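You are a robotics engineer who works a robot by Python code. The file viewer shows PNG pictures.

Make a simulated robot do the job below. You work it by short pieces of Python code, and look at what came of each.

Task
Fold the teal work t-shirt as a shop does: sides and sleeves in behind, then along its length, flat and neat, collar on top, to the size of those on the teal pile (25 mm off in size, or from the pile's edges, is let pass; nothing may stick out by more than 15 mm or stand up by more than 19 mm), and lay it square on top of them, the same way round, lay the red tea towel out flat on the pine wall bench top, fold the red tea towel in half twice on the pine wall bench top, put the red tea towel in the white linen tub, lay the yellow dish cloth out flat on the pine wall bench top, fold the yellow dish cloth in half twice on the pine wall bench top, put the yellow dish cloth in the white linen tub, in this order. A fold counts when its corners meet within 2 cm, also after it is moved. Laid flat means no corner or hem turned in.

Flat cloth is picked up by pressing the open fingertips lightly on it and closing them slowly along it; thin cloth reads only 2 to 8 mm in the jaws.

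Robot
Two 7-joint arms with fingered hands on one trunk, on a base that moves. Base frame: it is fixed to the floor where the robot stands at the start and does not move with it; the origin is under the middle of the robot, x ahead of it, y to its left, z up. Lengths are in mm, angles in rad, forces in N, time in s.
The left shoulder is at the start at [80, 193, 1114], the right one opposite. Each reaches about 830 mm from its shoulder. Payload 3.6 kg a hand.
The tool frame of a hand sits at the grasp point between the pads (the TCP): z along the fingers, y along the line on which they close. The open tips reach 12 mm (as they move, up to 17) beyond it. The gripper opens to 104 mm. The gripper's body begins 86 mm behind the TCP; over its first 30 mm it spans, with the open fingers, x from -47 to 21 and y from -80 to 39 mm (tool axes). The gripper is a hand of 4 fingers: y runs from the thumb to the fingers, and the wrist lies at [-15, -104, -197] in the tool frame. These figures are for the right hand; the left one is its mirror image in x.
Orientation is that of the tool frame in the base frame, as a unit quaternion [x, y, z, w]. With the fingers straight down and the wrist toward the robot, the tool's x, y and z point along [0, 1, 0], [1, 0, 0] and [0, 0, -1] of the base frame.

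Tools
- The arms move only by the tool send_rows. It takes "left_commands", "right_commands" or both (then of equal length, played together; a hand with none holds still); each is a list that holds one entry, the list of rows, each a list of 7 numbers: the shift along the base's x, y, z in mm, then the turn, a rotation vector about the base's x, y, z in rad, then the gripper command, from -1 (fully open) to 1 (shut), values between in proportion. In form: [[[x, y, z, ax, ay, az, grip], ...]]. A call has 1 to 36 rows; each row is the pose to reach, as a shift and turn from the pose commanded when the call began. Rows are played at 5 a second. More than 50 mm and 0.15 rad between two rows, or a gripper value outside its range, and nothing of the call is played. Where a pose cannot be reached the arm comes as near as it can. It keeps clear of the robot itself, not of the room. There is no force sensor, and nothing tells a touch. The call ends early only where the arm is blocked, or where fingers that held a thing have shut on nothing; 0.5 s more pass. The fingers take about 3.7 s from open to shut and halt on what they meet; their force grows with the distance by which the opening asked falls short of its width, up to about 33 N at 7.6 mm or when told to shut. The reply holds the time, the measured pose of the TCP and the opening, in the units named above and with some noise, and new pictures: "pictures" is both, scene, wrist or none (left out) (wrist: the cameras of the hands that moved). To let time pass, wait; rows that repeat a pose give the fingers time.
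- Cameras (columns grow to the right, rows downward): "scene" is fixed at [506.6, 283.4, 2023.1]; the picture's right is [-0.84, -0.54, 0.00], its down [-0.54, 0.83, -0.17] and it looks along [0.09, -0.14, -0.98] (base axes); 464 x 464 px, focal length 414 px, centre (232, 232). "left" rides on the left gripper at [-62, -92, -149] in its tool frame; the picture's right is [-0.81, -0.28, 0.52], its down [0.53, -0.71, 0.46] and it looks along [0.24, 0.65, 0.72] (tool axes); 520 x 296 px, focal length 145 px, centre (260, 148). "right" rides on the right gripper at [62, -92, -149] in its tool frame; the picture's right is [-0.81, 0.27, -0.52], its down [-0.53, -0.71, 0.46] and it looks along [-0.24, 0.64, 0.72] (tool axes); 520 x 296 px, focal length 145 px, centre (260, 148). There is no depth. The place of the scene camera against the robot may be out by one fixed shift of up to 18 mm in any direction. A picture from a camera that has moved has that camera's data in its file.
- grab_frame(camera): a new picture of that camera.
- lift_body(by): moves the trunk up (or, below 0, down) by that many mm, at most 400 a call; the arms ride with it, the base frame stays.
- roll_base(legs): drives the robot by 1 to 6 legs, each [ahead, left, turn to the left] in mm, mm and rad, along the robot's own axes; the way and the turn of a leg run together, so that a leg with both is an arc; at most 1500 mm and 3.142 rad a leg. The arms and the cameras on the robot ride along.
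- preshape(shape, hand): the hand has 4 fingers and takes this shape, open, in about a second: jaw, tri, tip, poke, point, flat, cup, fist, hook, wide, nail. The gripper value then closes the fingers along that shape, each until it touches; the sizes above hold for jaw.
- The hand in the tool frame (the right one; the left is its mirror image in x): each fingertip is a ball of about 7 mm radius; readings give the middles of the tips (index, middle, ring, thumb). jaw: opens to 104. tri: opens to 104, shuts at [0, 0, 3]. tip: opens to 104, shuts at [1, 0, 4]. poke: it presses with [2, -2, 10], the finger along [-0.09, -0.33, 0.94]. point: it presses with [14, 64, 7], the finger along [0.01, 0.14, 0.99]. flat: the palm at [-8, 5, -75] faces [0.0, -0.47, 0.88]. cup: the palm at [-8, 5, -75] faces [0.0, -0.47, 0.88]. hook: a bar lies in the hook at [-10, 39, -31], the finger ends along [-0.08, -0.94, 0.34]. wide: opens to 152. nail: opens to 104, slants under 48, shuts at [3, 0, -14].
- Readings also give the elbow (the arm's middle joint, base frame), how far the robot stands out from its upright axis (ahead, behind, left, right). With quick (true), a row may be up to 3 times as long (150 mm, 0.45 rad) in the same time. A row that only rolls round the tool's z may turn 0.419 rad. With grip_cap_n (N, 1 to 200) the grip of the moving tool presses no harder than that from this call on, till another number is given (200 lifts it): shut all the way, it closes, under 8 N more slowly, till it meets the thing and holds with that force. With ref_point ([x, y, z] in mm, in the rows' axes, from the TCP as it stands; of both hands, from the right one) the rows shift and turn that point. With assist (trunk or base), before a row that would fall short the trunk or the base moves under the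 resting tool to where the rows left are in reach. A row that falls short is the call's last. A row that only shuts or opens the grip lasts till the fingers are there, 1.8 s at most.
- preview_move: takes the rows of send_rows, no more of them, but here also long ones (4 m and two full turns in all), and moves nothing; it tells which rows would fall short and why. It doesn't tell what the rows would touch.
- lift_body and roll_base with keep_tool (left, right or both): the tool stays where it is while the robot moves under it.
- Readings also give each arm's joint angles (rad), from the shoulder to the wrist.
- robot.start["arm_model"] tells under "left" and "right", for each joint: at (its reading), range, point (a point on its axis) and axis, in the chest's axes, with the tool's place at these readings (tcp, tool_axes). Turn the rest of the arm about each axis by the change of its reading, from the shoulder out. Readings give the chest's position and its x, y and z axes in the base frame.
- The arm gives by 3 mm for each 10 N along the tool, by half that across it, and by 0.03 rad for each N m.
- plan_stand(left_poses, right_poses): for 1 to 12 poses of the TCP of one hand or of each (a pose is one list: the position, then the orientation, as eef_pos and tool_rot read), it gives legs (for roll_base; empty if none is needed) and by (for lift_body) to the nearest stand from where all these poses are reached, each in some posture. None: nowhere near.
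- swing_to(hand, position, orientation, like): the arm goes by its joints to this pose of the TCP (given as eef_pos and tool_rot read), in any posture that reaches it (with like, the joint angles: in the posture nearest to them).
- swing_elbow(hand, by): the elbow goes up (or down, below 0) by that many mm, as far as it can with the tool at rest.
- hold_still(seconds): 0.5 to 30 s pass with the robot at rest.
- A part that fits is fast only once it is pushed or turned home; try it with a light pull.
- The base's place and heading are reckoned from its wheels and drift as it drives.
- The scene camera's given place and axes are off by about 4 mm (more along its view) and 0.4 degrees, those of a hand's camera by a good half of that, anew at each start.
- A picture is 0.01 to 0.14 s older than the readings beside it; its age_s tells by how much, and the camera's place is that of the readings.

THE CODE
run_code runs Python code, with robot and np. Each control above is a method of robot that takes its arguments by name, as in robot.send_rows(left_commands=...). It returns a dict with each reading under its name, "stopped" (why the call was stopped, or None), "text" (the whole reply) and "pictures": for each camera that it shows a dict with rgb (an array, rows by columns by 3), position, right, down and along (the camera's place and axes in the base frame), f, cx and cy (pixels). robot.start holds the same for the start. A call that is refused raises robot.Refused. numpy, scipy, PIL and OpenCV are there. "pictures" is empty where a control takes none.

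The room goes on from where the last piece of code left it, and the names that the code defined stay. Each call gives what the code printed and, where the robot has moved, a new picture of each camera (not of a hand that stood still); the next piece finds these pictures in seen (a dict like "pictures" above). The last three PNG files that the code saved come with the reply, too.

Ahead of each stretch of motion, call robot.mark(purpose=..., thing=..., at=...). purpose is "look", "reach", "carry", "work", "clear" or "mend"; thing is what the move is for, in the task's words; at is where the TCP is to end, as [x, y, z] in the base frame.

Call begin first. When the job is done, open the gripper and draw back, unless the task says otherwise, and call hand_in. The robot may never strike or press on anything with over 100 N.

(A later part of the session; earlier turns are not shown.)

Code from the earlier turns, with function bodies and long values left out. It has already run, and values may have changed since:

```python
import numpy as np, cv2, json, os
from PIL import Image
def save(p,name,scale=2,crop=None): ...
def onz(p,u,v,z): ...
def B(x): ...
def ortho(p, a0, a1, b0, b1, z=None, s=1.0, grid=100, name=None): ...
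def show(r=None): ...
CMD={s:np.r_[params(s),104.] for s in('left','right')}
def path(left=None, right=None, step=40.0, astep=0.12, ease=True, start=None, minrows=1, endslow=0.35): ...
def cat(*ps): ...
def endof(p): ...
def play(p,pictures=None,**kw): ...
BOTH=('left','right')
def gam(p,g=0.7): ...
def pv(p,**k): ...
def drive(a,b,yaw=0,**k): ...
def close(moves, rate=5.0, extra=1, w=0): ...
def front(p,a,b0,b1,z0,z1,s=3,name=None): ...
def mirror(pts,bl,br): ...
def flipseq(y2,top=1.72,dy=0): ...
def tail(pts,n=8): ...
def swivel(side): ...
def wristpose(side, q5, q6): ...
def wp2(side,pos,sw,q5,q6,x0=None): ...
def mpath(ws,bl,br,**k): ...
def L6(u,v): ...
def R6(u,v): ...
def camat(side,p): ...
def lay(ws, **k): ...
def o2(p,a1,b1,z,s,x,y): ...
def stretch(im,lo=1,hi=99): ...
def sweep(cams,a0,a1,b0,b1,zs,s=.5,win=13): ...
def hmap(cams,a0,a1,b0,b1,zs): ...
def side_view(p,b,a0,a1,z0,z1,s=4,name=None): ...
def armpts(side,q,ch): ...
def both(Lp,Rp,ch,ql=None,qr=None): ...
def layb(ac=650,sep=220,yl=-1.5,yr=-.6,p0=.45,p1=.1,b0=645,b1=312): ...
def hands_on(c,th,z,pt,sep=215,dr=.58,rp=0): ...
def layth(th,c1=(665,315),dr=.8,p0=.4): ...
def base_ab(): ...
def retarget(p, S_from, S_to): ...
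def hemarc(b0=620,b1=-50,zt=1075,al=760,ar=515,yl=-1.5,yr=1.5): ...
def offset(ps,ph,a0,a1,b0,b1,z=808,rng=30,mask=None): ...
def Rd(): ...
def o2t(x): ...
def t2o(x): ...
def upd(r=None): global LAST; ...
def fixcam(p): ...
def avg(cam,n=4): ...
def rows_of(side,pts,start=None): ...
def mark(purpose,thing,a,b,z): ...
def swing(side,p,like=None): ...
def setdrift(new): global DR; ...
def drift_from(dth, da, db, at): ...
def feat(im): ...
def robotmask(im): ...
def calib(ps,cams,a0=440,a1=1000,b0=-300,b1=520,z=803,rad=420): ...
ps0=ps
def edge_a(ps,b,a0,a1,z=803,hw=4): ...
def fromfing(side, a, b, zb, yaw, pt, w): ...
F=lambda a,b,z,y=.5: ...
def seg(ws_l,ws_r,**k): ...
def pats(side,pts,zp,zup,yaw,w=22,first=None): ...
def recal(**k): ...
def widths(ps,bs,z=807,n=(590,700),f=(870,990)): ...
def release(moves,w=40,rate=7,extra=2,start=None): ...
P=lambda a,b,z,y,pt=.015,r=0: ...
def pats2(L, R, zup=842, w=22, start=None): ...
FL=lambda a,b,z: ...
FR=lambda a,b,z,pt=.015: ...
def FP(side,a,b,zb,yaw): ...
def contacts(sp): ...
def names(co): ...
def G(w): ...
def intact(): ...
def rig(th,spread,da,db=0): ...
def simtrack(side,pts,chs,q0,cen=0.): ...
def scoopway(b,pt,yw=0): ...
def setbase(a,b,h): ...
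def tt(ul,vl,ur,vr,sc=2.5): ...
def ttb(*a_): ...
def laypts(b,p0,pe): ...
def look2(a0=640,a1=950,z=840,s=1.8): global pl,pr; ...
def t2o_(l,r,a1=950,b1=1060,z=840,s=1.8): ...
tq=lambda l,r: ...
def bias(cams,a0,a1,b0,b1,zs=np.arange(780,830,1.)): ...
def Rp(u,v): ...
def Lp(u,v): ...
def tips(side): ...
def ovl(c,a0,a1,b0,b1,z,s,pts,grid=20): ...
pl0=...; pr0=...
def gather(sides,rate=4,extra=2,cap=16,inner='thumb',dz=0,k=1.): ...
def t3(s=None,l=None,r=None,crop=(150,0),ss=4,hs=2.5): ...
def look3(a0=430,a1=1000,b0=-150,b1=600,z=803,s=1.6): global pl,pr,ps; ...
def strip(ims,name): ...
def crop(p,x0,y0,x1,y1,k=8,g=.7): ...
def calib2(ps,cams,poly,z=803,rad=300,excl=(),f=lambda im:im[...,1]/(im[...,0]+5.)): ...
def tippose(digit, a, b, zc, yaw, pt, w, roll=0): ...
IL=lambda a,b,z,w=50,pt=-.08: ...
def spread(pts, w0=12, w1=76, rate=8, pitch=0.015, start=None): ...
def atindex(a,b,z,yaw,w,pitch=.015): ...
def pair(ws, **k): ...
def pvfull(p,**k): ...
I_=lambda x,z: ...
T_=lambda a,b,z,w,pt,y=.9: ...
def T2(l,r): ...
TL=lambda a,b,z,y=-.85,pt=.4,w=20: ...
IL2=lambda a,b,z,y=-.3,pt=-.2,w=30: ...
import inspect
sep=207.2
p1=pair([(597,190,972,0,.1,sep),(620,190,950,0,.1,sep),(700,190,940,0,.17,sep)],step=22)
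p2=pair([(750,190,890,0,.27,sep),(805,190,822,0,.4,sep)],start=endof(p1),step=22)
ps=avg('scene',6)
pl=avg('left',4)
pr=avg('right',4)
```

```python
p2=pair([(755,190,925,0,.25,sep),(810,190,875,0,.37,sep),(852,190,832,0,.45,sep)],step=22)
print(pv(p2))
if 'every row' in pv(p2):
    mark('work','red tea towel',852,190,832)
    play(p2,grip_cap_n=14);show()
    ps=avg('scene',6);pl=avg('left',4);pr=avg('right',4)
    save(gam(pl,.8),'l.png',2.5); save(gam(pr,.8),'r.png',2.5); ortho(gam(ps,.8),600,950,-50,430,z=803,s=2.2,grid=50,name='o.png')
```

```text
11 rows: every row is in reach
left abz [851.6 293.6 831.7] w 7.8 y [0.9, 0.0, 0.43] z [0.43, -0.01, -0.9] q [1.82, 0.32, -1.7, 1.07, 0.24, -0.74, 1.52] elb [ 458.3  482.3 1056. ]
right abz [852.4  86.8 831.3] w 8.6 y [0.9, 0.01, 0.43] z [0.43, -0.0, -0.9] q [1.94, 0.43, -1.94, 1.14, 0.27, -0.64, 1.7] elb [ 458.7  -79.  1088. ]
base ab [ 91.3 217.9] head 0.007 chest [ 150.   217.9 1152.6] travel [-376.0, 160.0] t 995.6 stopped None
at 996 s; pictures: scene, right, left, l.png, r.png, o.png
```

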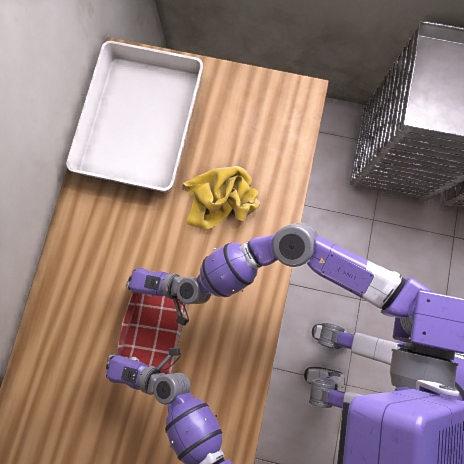

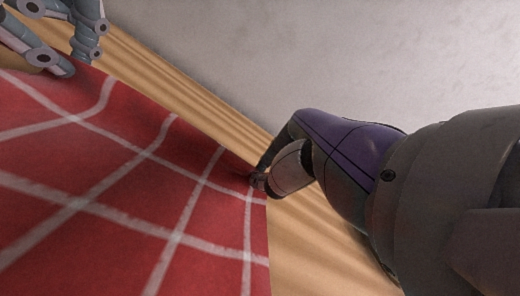

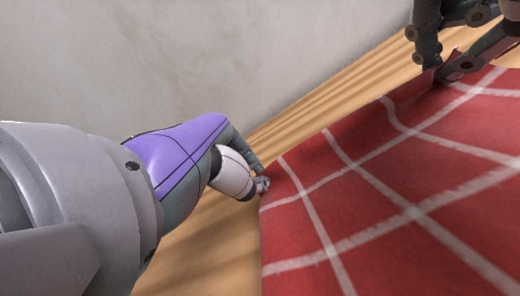

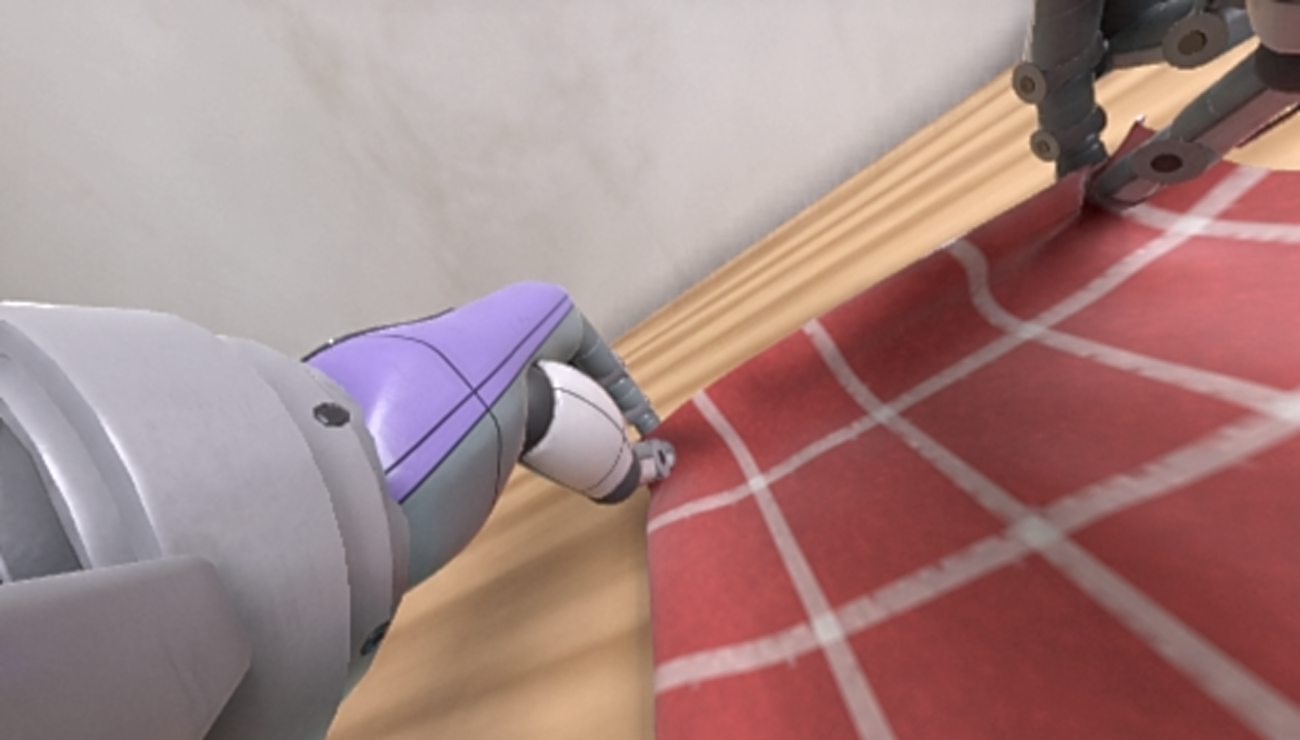

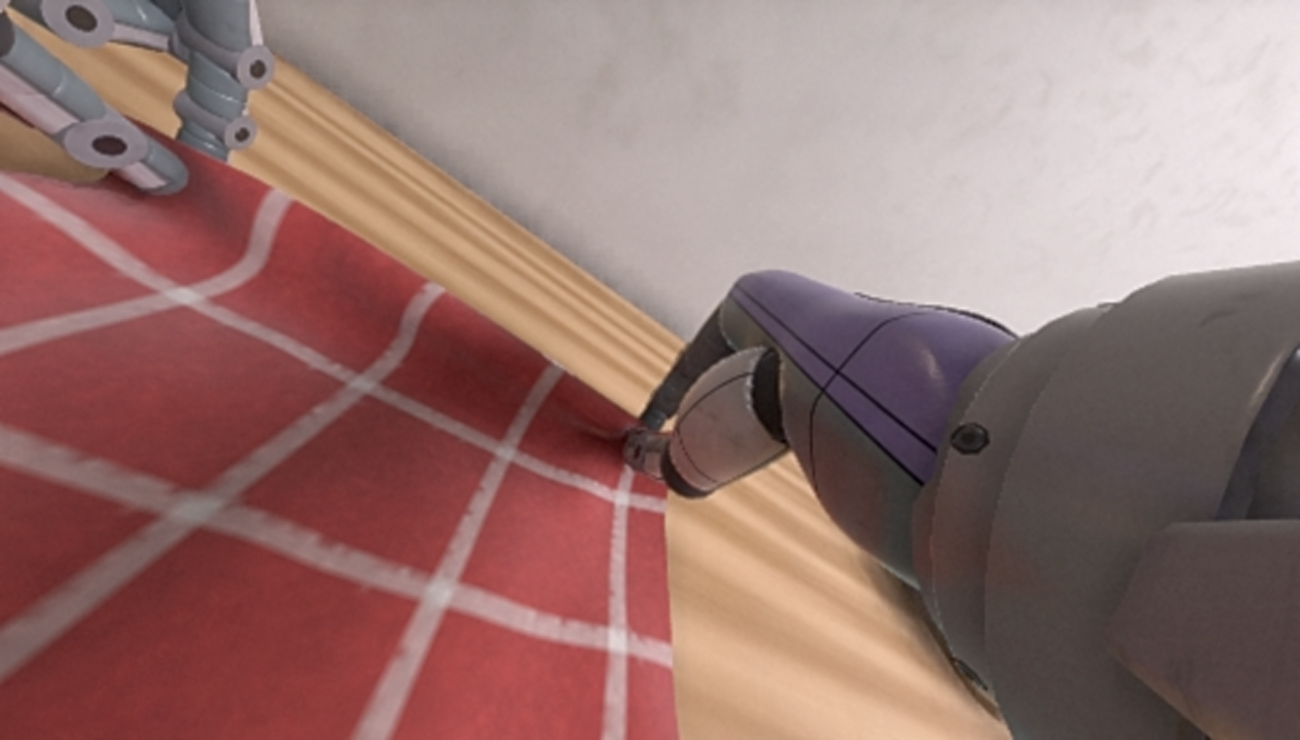

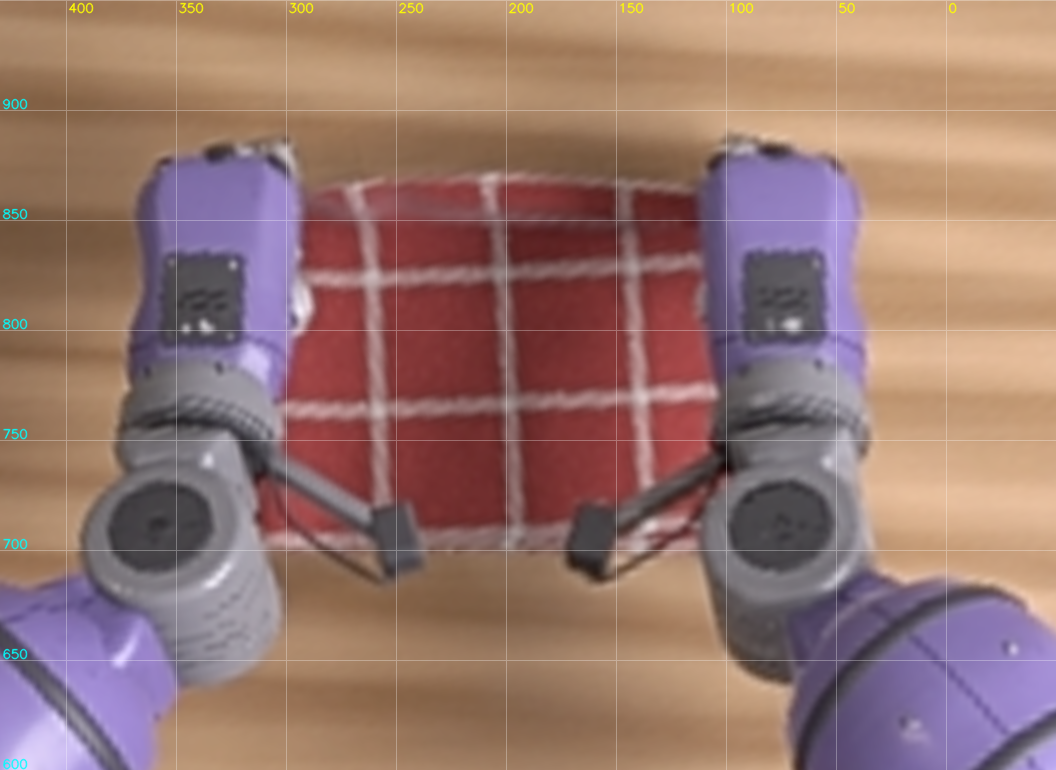

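```python
p3=pair([(862,190,819,0,.45,sep)],step=10)
e=endof(p3)
p4=release({s:dict(a=e[s][0]+11,z=e[s][2]+5.5) for s in BOTH},w=26,rate=6.5,extra=1,start=e)
p5=pair([(868,190,852,0,.42,sep,0,0,34),(790,190,915,0,.2,sep+60,0,0,44)],start=endof(p4),step=30)
print(pv(cat(p3,p4,p5)))
if 'every row' in pv(cat(p3,p4,p5)):
    mark('work','red tea towel',862,190,819);play(p3)
    mark('clear','red tea towel',790,190,915);play(cat(p4,p5));show()
    look3(600,950,-50,430,s=2.2)
```

```text
16 rows: every row is in reach
left abz [789.6 324.2 915. ] w 43.9 y [0.98, 0.0, 0.19] z [0.19, -0.0, -0.98] q [2.07, 0.53, -1.72, 1.44, 0.79, -0.97, 1.22] elb [ 449.7  544.5 1133. ]
right abz [790.2  57.1 914.8] w 42.9 y [0.98, 0.0, 0.2] z [0.2, -0.0, -0.98] q [2.3, 0.61, -2.08, 1.47, 0.9, -0.75, 1.31] elb [ 437.1 -130.2 1184. ]
base ab [ 91.3 218. ] head 0.007 chest [ 149.8  218.1 1153.3] travel [-376.0, 160.0] t 999.8 stopped None
at 1000 s; pictures: scene, right, left, l.png, r.png, o.png
```

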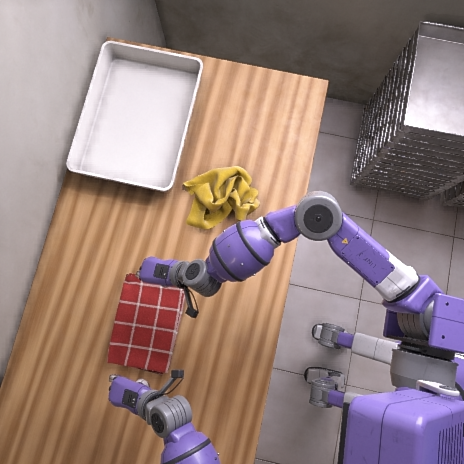

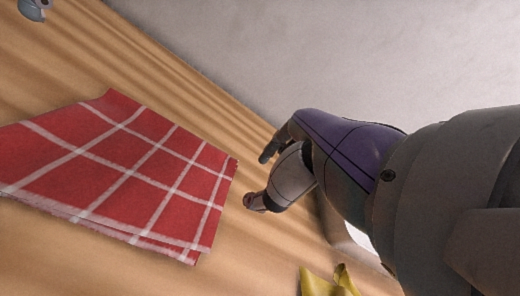

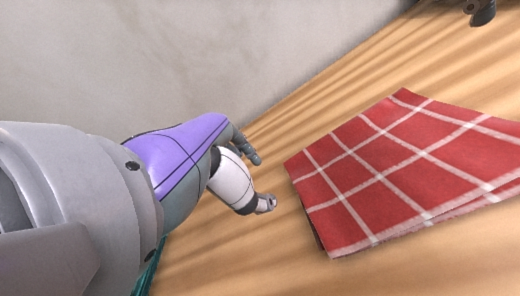

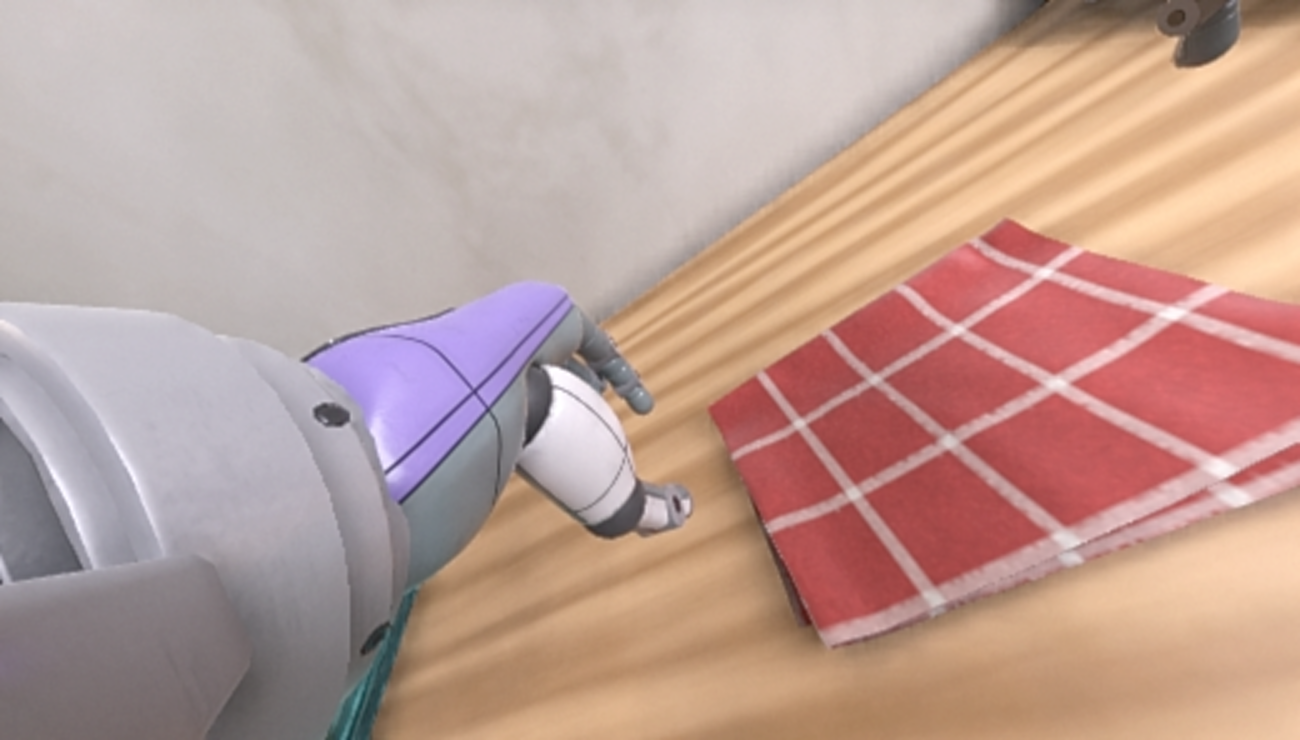

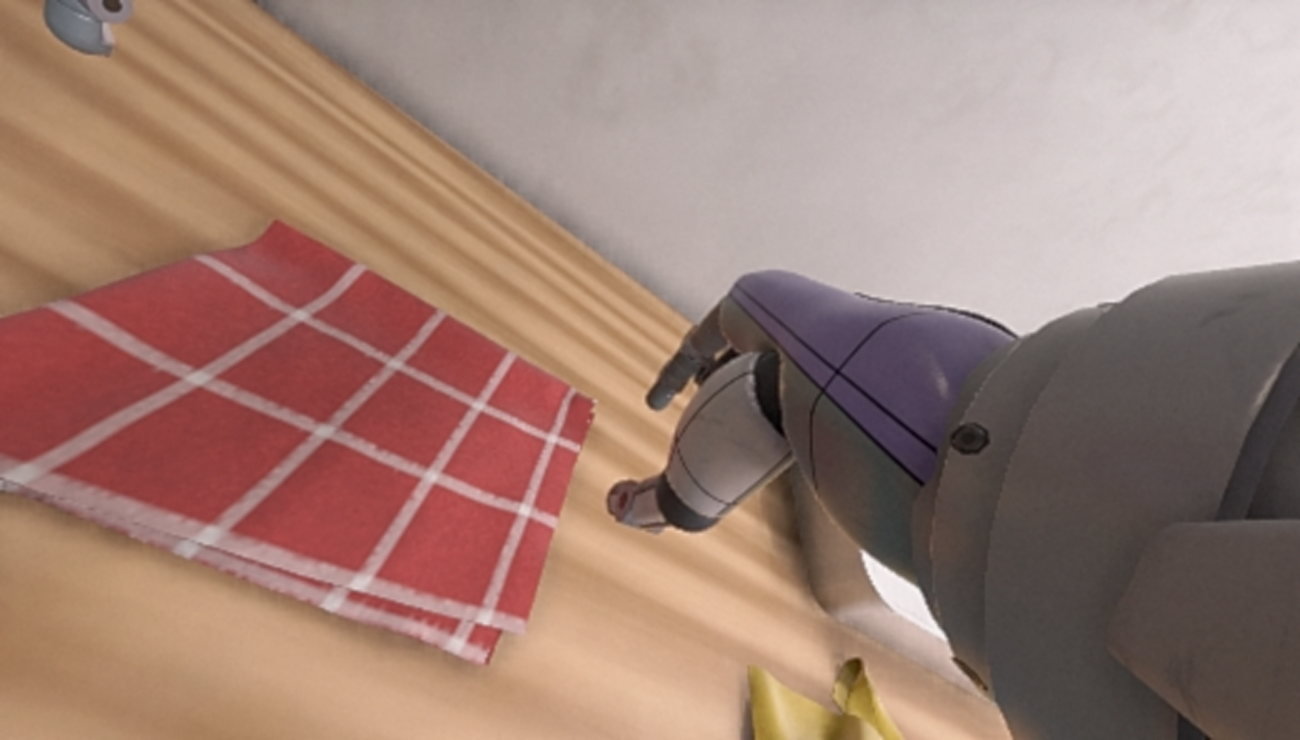

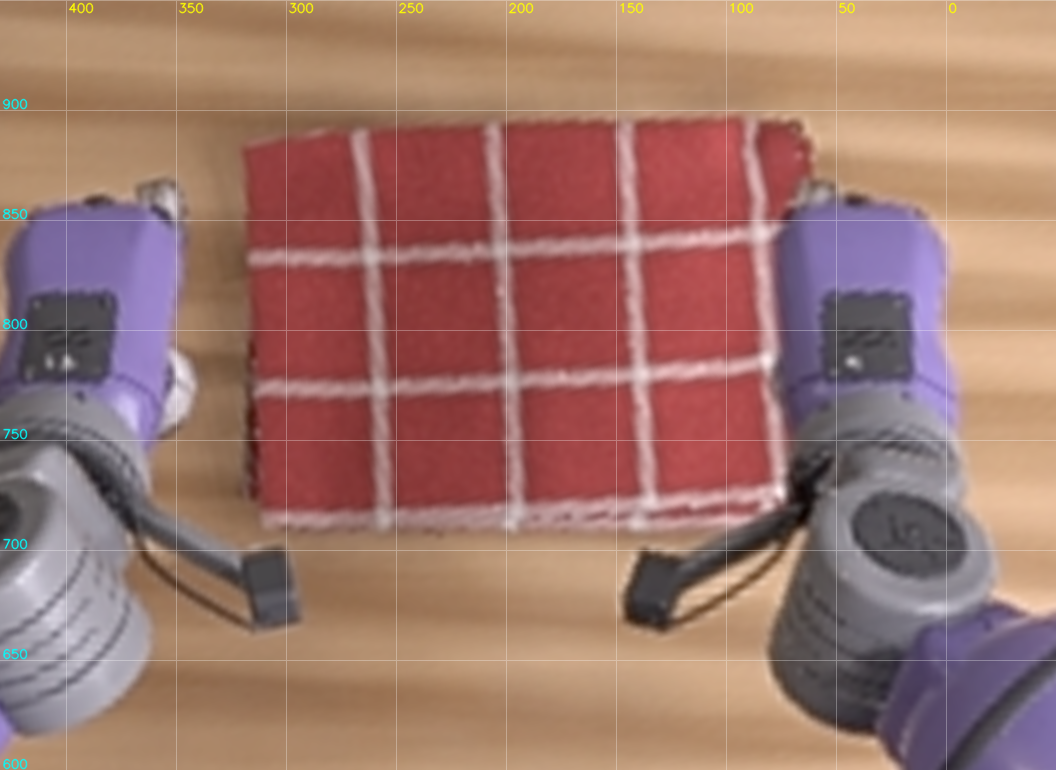

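```python
pl=avg('left',8);pr=avg('right',8);ps=avg('scene',8)
A=crop(pr,170,225,230,280,12);Bc=crop(pl,295,200,365,270,10)
strip([A,Bc],'c.png')
oR=ortho(gam(pr,.7),690,790,30,150,z=805,s=7,grid=10);oL=ortho(gam(pl,.7),690,790,260,360,z=805,s=7,grid=10)
strip([oL,oR],'d.png')
strip([crop(pr,215,145,255,190,12),crop(pl,270,140,320,200,10),crop(pl,380,75,440,115,10)],'e.png')
```

```text
at 1000 s; pictures: c.png, d.png, e.png
```

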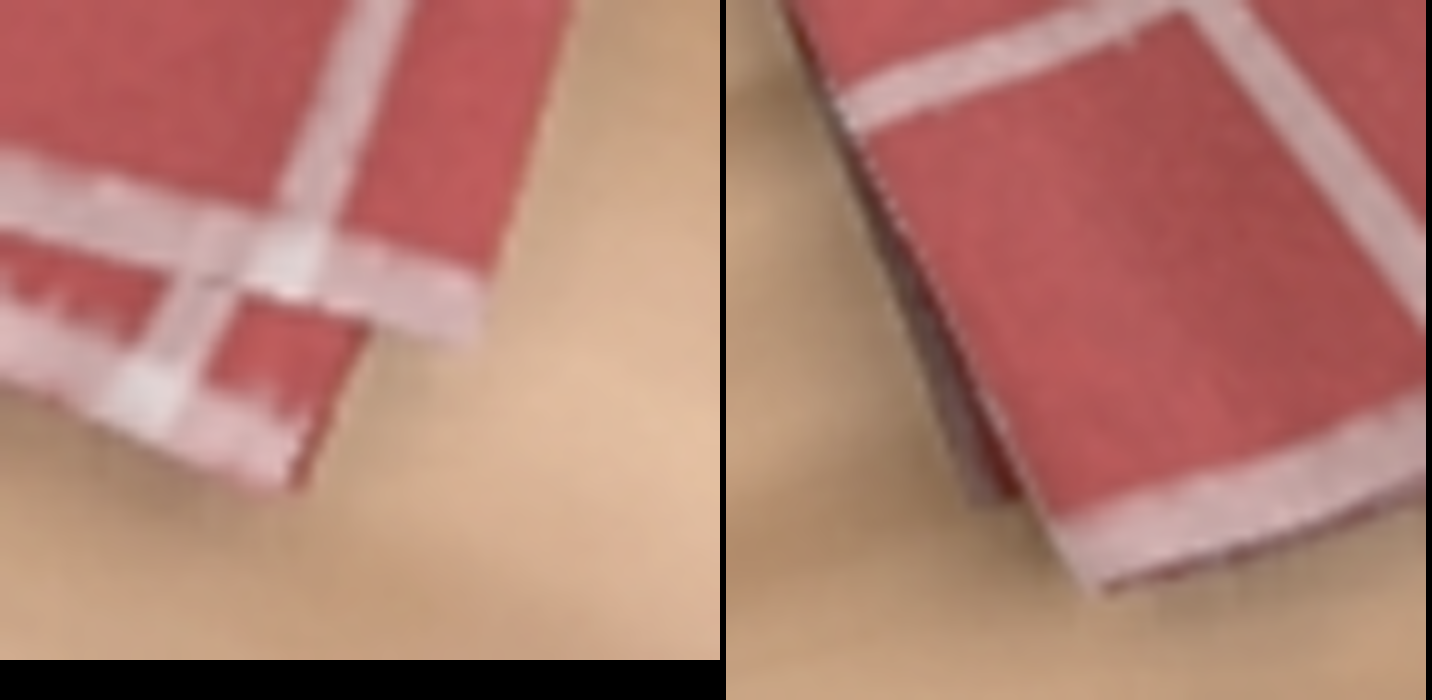

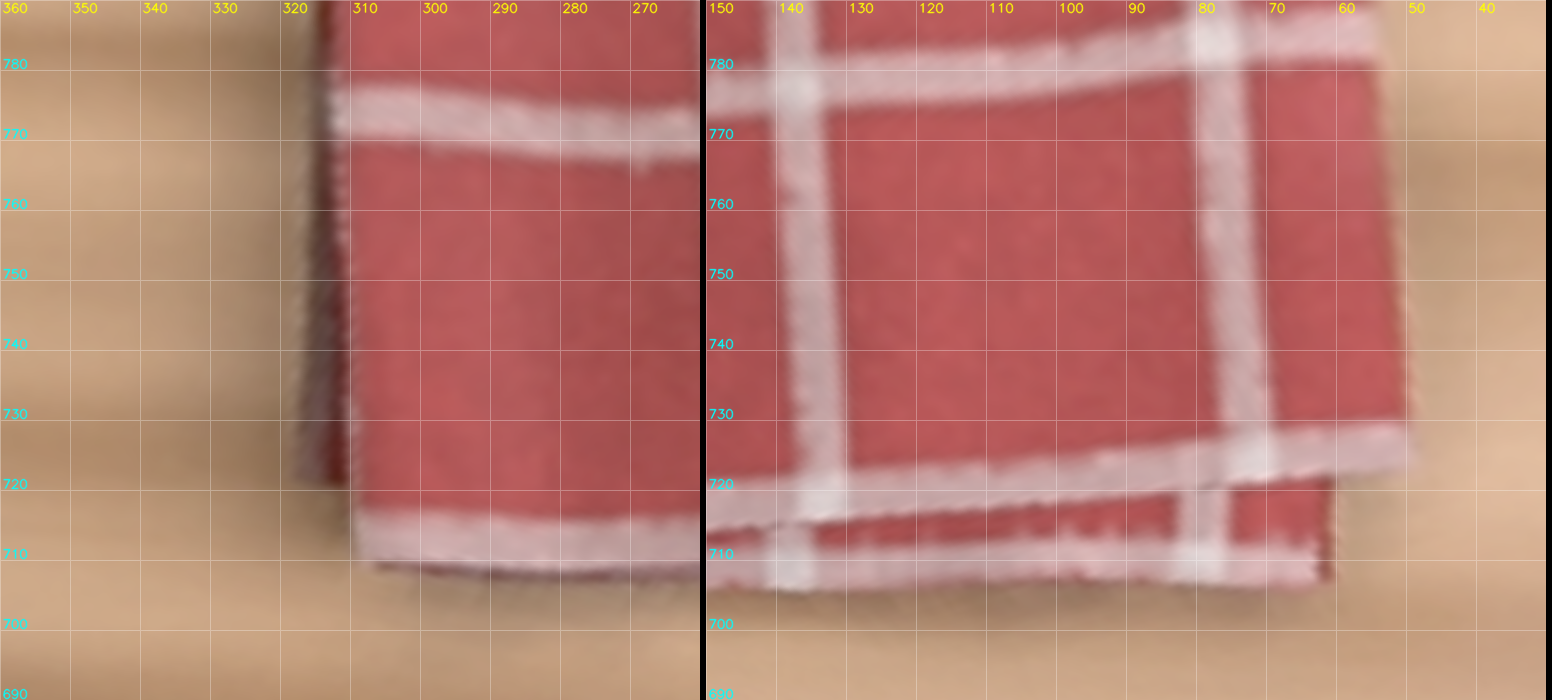

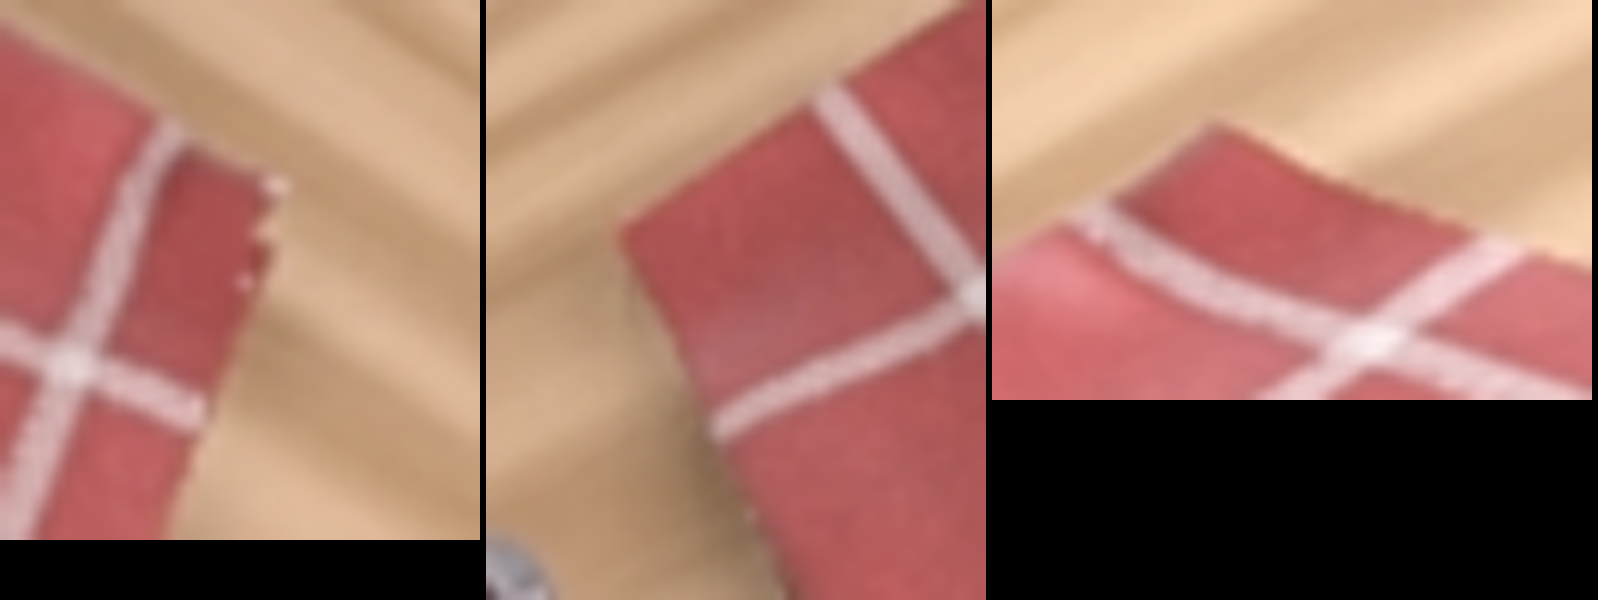

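```python
import os,glob,time
names=[k for k,v in globals().items() if isinstance(v,dict) and 'rgb' in v]
print(names)
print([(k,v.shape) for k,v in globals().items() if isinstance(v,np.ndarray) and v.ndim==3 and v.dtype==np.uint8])
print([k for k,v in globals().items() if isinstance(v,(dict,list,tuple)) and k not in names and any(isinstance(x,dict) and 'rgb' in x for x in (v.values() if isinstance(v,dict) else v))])
print(sorted([(round(time.time()-os.path.getmtime(f)),f) for f in glob.glob('*.png')]))
```

```text
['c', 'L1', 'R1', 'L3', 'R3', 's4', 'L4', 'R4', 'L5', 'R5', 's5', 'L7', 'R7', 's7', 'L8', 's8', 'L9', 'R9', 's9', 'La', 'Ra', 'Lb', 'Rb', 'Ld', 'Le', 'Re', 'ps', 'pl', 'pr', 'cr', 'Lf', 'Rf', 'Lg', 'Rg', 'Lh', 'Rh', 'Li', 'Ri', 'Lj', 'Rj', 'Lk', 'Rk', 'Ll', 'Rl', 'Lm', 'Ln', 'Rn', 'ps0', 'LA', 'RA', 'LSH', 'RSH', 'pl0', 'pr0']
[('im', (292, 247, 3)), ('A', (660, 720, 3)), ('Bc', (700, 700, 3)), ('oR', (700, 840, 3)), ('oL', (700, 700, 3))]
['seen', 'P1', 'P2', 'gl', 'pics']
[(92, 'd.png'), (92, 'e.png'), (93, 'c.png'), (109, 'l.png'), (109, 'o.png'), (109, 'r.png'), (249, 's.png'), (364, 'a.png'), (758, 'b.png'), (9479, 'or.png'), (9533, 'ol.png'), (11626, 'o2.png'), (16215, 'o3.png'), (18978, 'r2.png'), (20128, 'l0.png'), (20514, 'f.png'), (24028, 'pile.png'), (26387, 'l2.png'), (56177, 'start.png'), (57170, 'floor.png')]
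at 1000 s; pictures: none, as the robot has not moved
```

```python
ims=[cv2.resize(np.ascontiguousarray(ps0['rgb']),None,fx=1.5,fy=1.5),cv2.resize(np.ascontiguousarray(np.vstack([pl0['rgb'],pr0['rgb']])),None,fx=1.2,fy=1.2)]
strip(ims,'c.png')
strip([np.array(Image.open('a.png').convert('RGB'))],'d.png');strip([np.array(Image.open('b.png').convert('RGB'))],'e.png')
```

```text
at 1000 s; pictures: c.png, d.png, e.png
```

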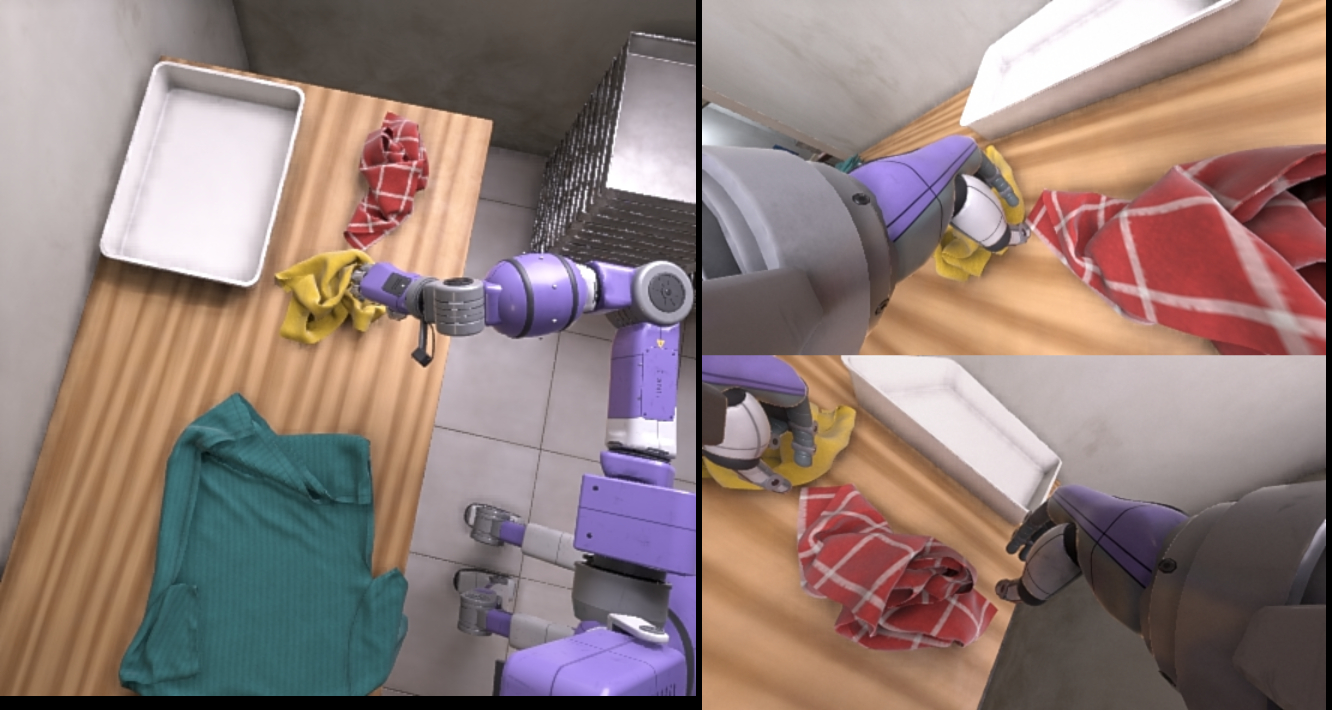

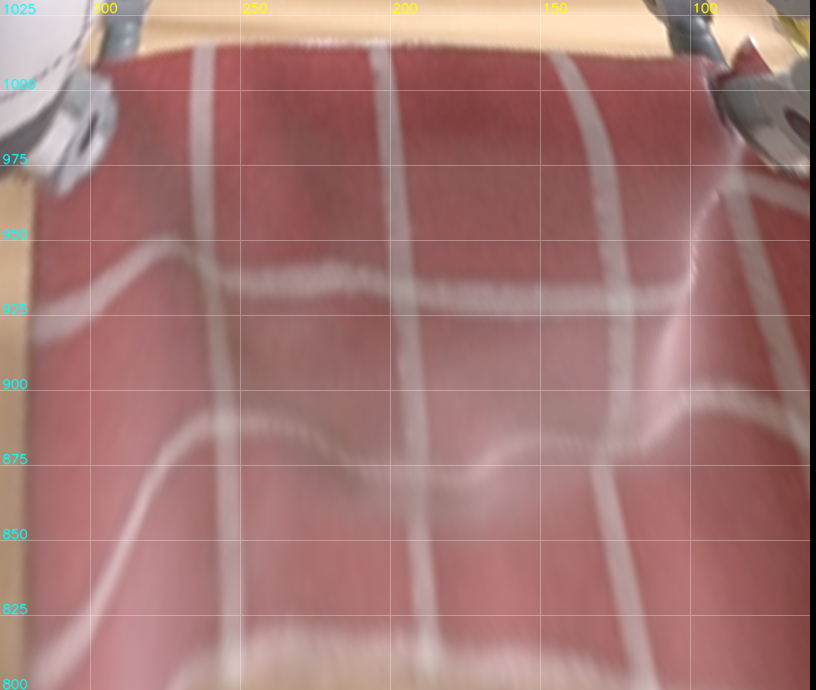

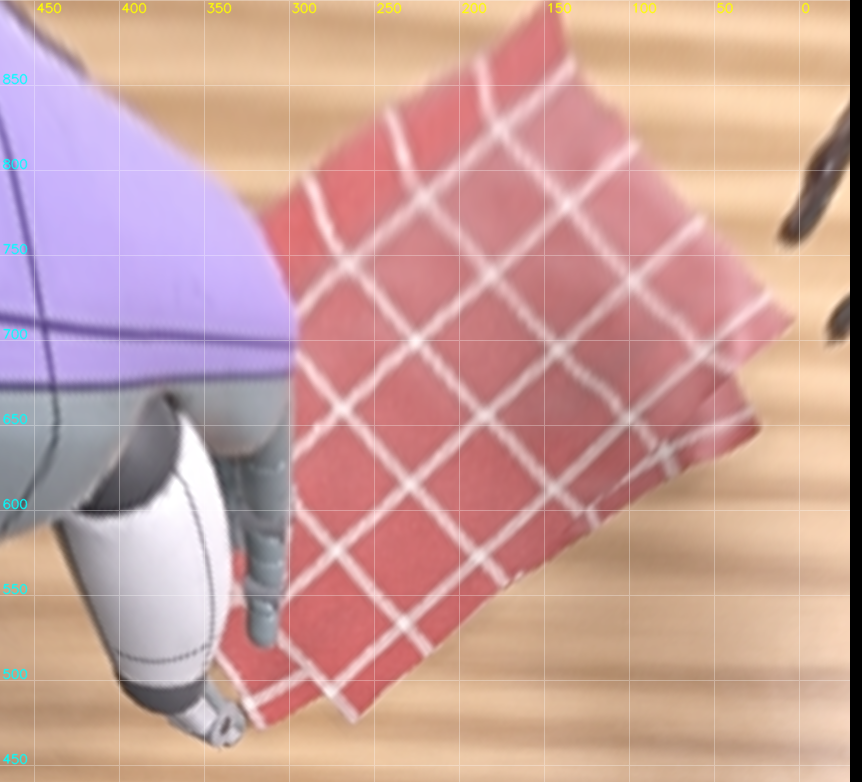

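View or.png

```text
The path or.png is not an absolute path, it should start with `/`. Maybe you meant /or.png?
```

```python
def refine(p,u,v,r=3):
    g=p['rgb'].astype(np.float32);g=cv2.GaussianBlur(g[...,1],(0,0),.8)
    x0,y0=int(u)-r,int(v)-r;w=g[y0:y0+2*r+1,x0:x0+2*r+1];w=np.clip(w-np.percentile(w,70),0,None)**2
    yy,xx=np.mgrid[:2*r+1,:2*r+1];return x0+(w*xx).sum()/w.sum()+.5,y0+(w*yy).sum()/w.sum()+.5
prs={'hem x l2 top':((1220,467),(355,585)),'hem x l2 low':((1236,494),(333,604)),'hem x l3 top':((1067,540),(207,533)),'m2 l2':((1057,382),(432,477)),'m2 l1':((1172,312),(526,510)),'m2 l3':((950,440),(326,430)),'m3 l1':((1044,273),(553,436)),'m3 l2':((957,330),(480,404)),'m3 l3':((877,378),(394,362)),'m3 l4':((800,424),(299,316)),'m2 l4':((853,493),(197,378))}
for k,(l,r) in prs.items():
    l=refine(pl,l[0]/2.5,l[1]/2.5);r=refine(pr,r[0]/2.5,r[1]/2.5);print(k,T2(l,r))
print('far R',T2((1008/2.5,218/2.5),(596/2.5,400/2.5)),'far L',T2((708/2.5,408/2.5),(276/2.5,219/2.5)))
print(B(pl['position']),B(pr['position']))
for z in (803,807,811,815): print(z,[B(onz(pr,u,v,z)).round(1).tolist() for u,v in ((170+478/12,225+350/12),(170+285/12,225+495/12))])
ortho(gam(ps,.7),680,920,20,340,z=808,s=4,grid=20,name='o.png')
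```

```text
hem x l2 top ([718.6, 133.1, 807.0], [0.5, 0.5])
hem x l2 low ([709.0, 137.2, 804.1], [0.4, 0.4])
hem x l3 top ([714.1, 193.3, 808.9], [0.2, 0.2])
m2 l2 ([777.8, 136.6, 804.2], [0.0, 0.0])
m2 l1 ([784.0, 77.4, 804.6], [0.0, 0.0])
m2 l3 ([773.7, 196.7, 805.4], [0.2, 0.2])
m3 l1 ([842.6, 82.0, 804.6], [0.2, 0.2])
m3 l2 ([837.8, 140.7, 803.0], [0.1, 0.1])
m3 l3 ([834.1, 200.2, 803.9], [0.2, 0.2])
m3 l4 ([830.4, 258.9, 806.1], [0.2, 0.2])
m2 l4 ([770.2, 255.7, 806.0], [0.2, 0.2])
far R ([887.2, 65.9, 819.4], [0.9, 0.9]) far L ([874.3, 313.2, 822.3], [0.4, 0.4])
[ 669.5  262.3 1042.9] [ 669.8  117.7 1042.3]
803 [[723.8, 47.5, 803.0], [706.6, 61.6, 803.0]]
807 [[722.9, 48.7, 807.0], [706.0, 62.6, 807.0]]
811 [[722.0, 49.8, 811.0], [705.4, 63.5, 811.0]]
815 [[721.1, 51.0, 815.0], [704.8, 64.5, 815.0]]
at 1000 s; pictures: o.png
```

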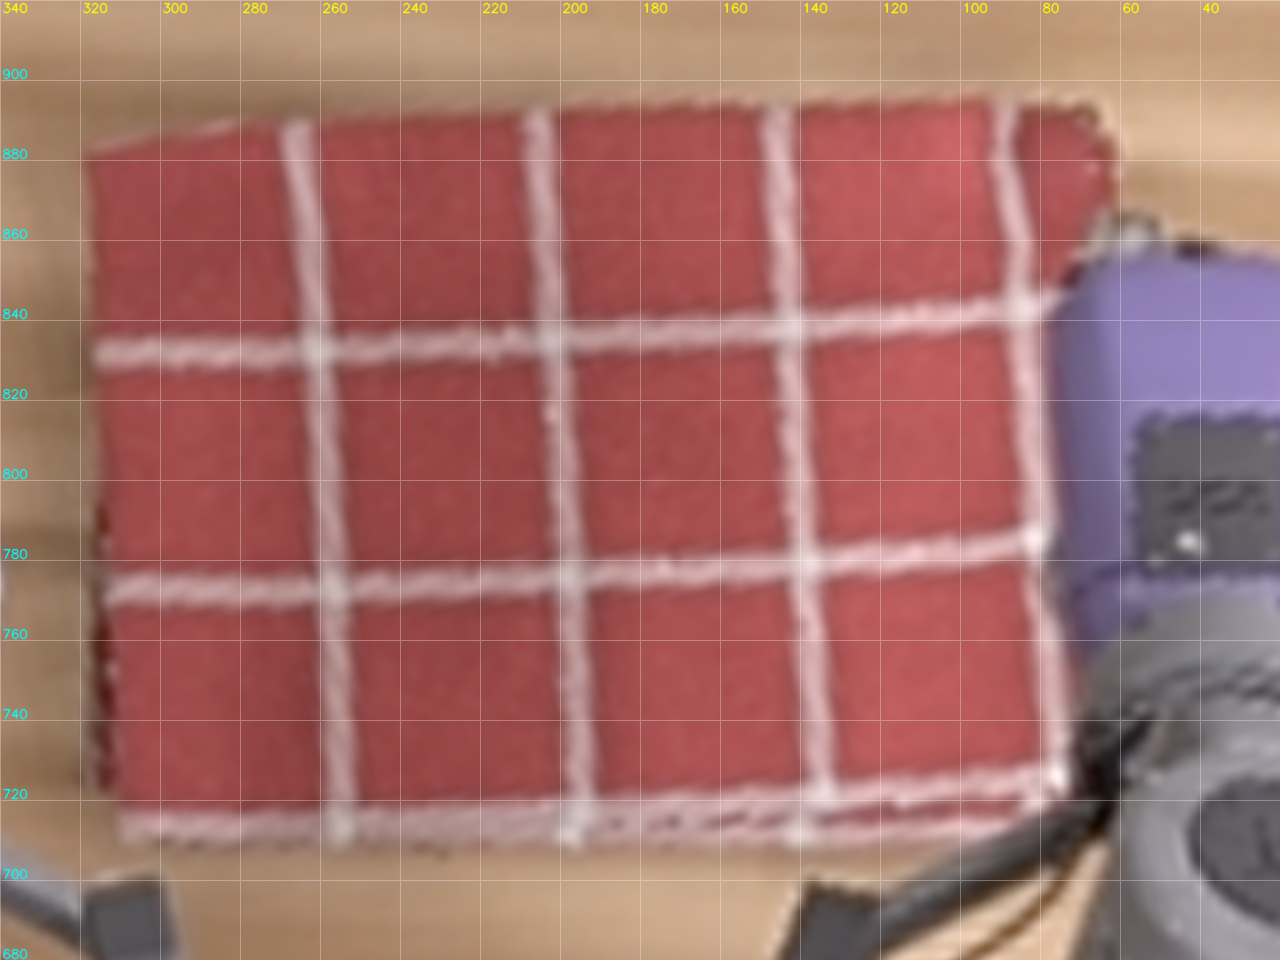

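```python
pl=avg('left',16);pr=avg('right',16)
o1=ortho(gam(pr,.8),690,750,40,250,z=804,s=7,grid=0);o2=ortho(gam(pl,.8),690,750,120,330,z=804,s=7,grid=0)
Image.fromarray(np.vstack([o1,o2])).save('c.png')
def nn(p,x0,y0,x1,y1,k): return cv2.resize(np.ascontiguousarray(p['rgb'][y0:y1,x0:x1]),None,fx=k,fy=k,interpolation=cv2.INTER_LANCZOS4)
Image.fromarray(nn(pr,100,215,220,275,12)).save('d.png')
Image.fromarray(nn(pl,390,165,520,245,11)).save('e.png')
```

```text
at 1000 s; pictures: c.png, d.png, e.png
```

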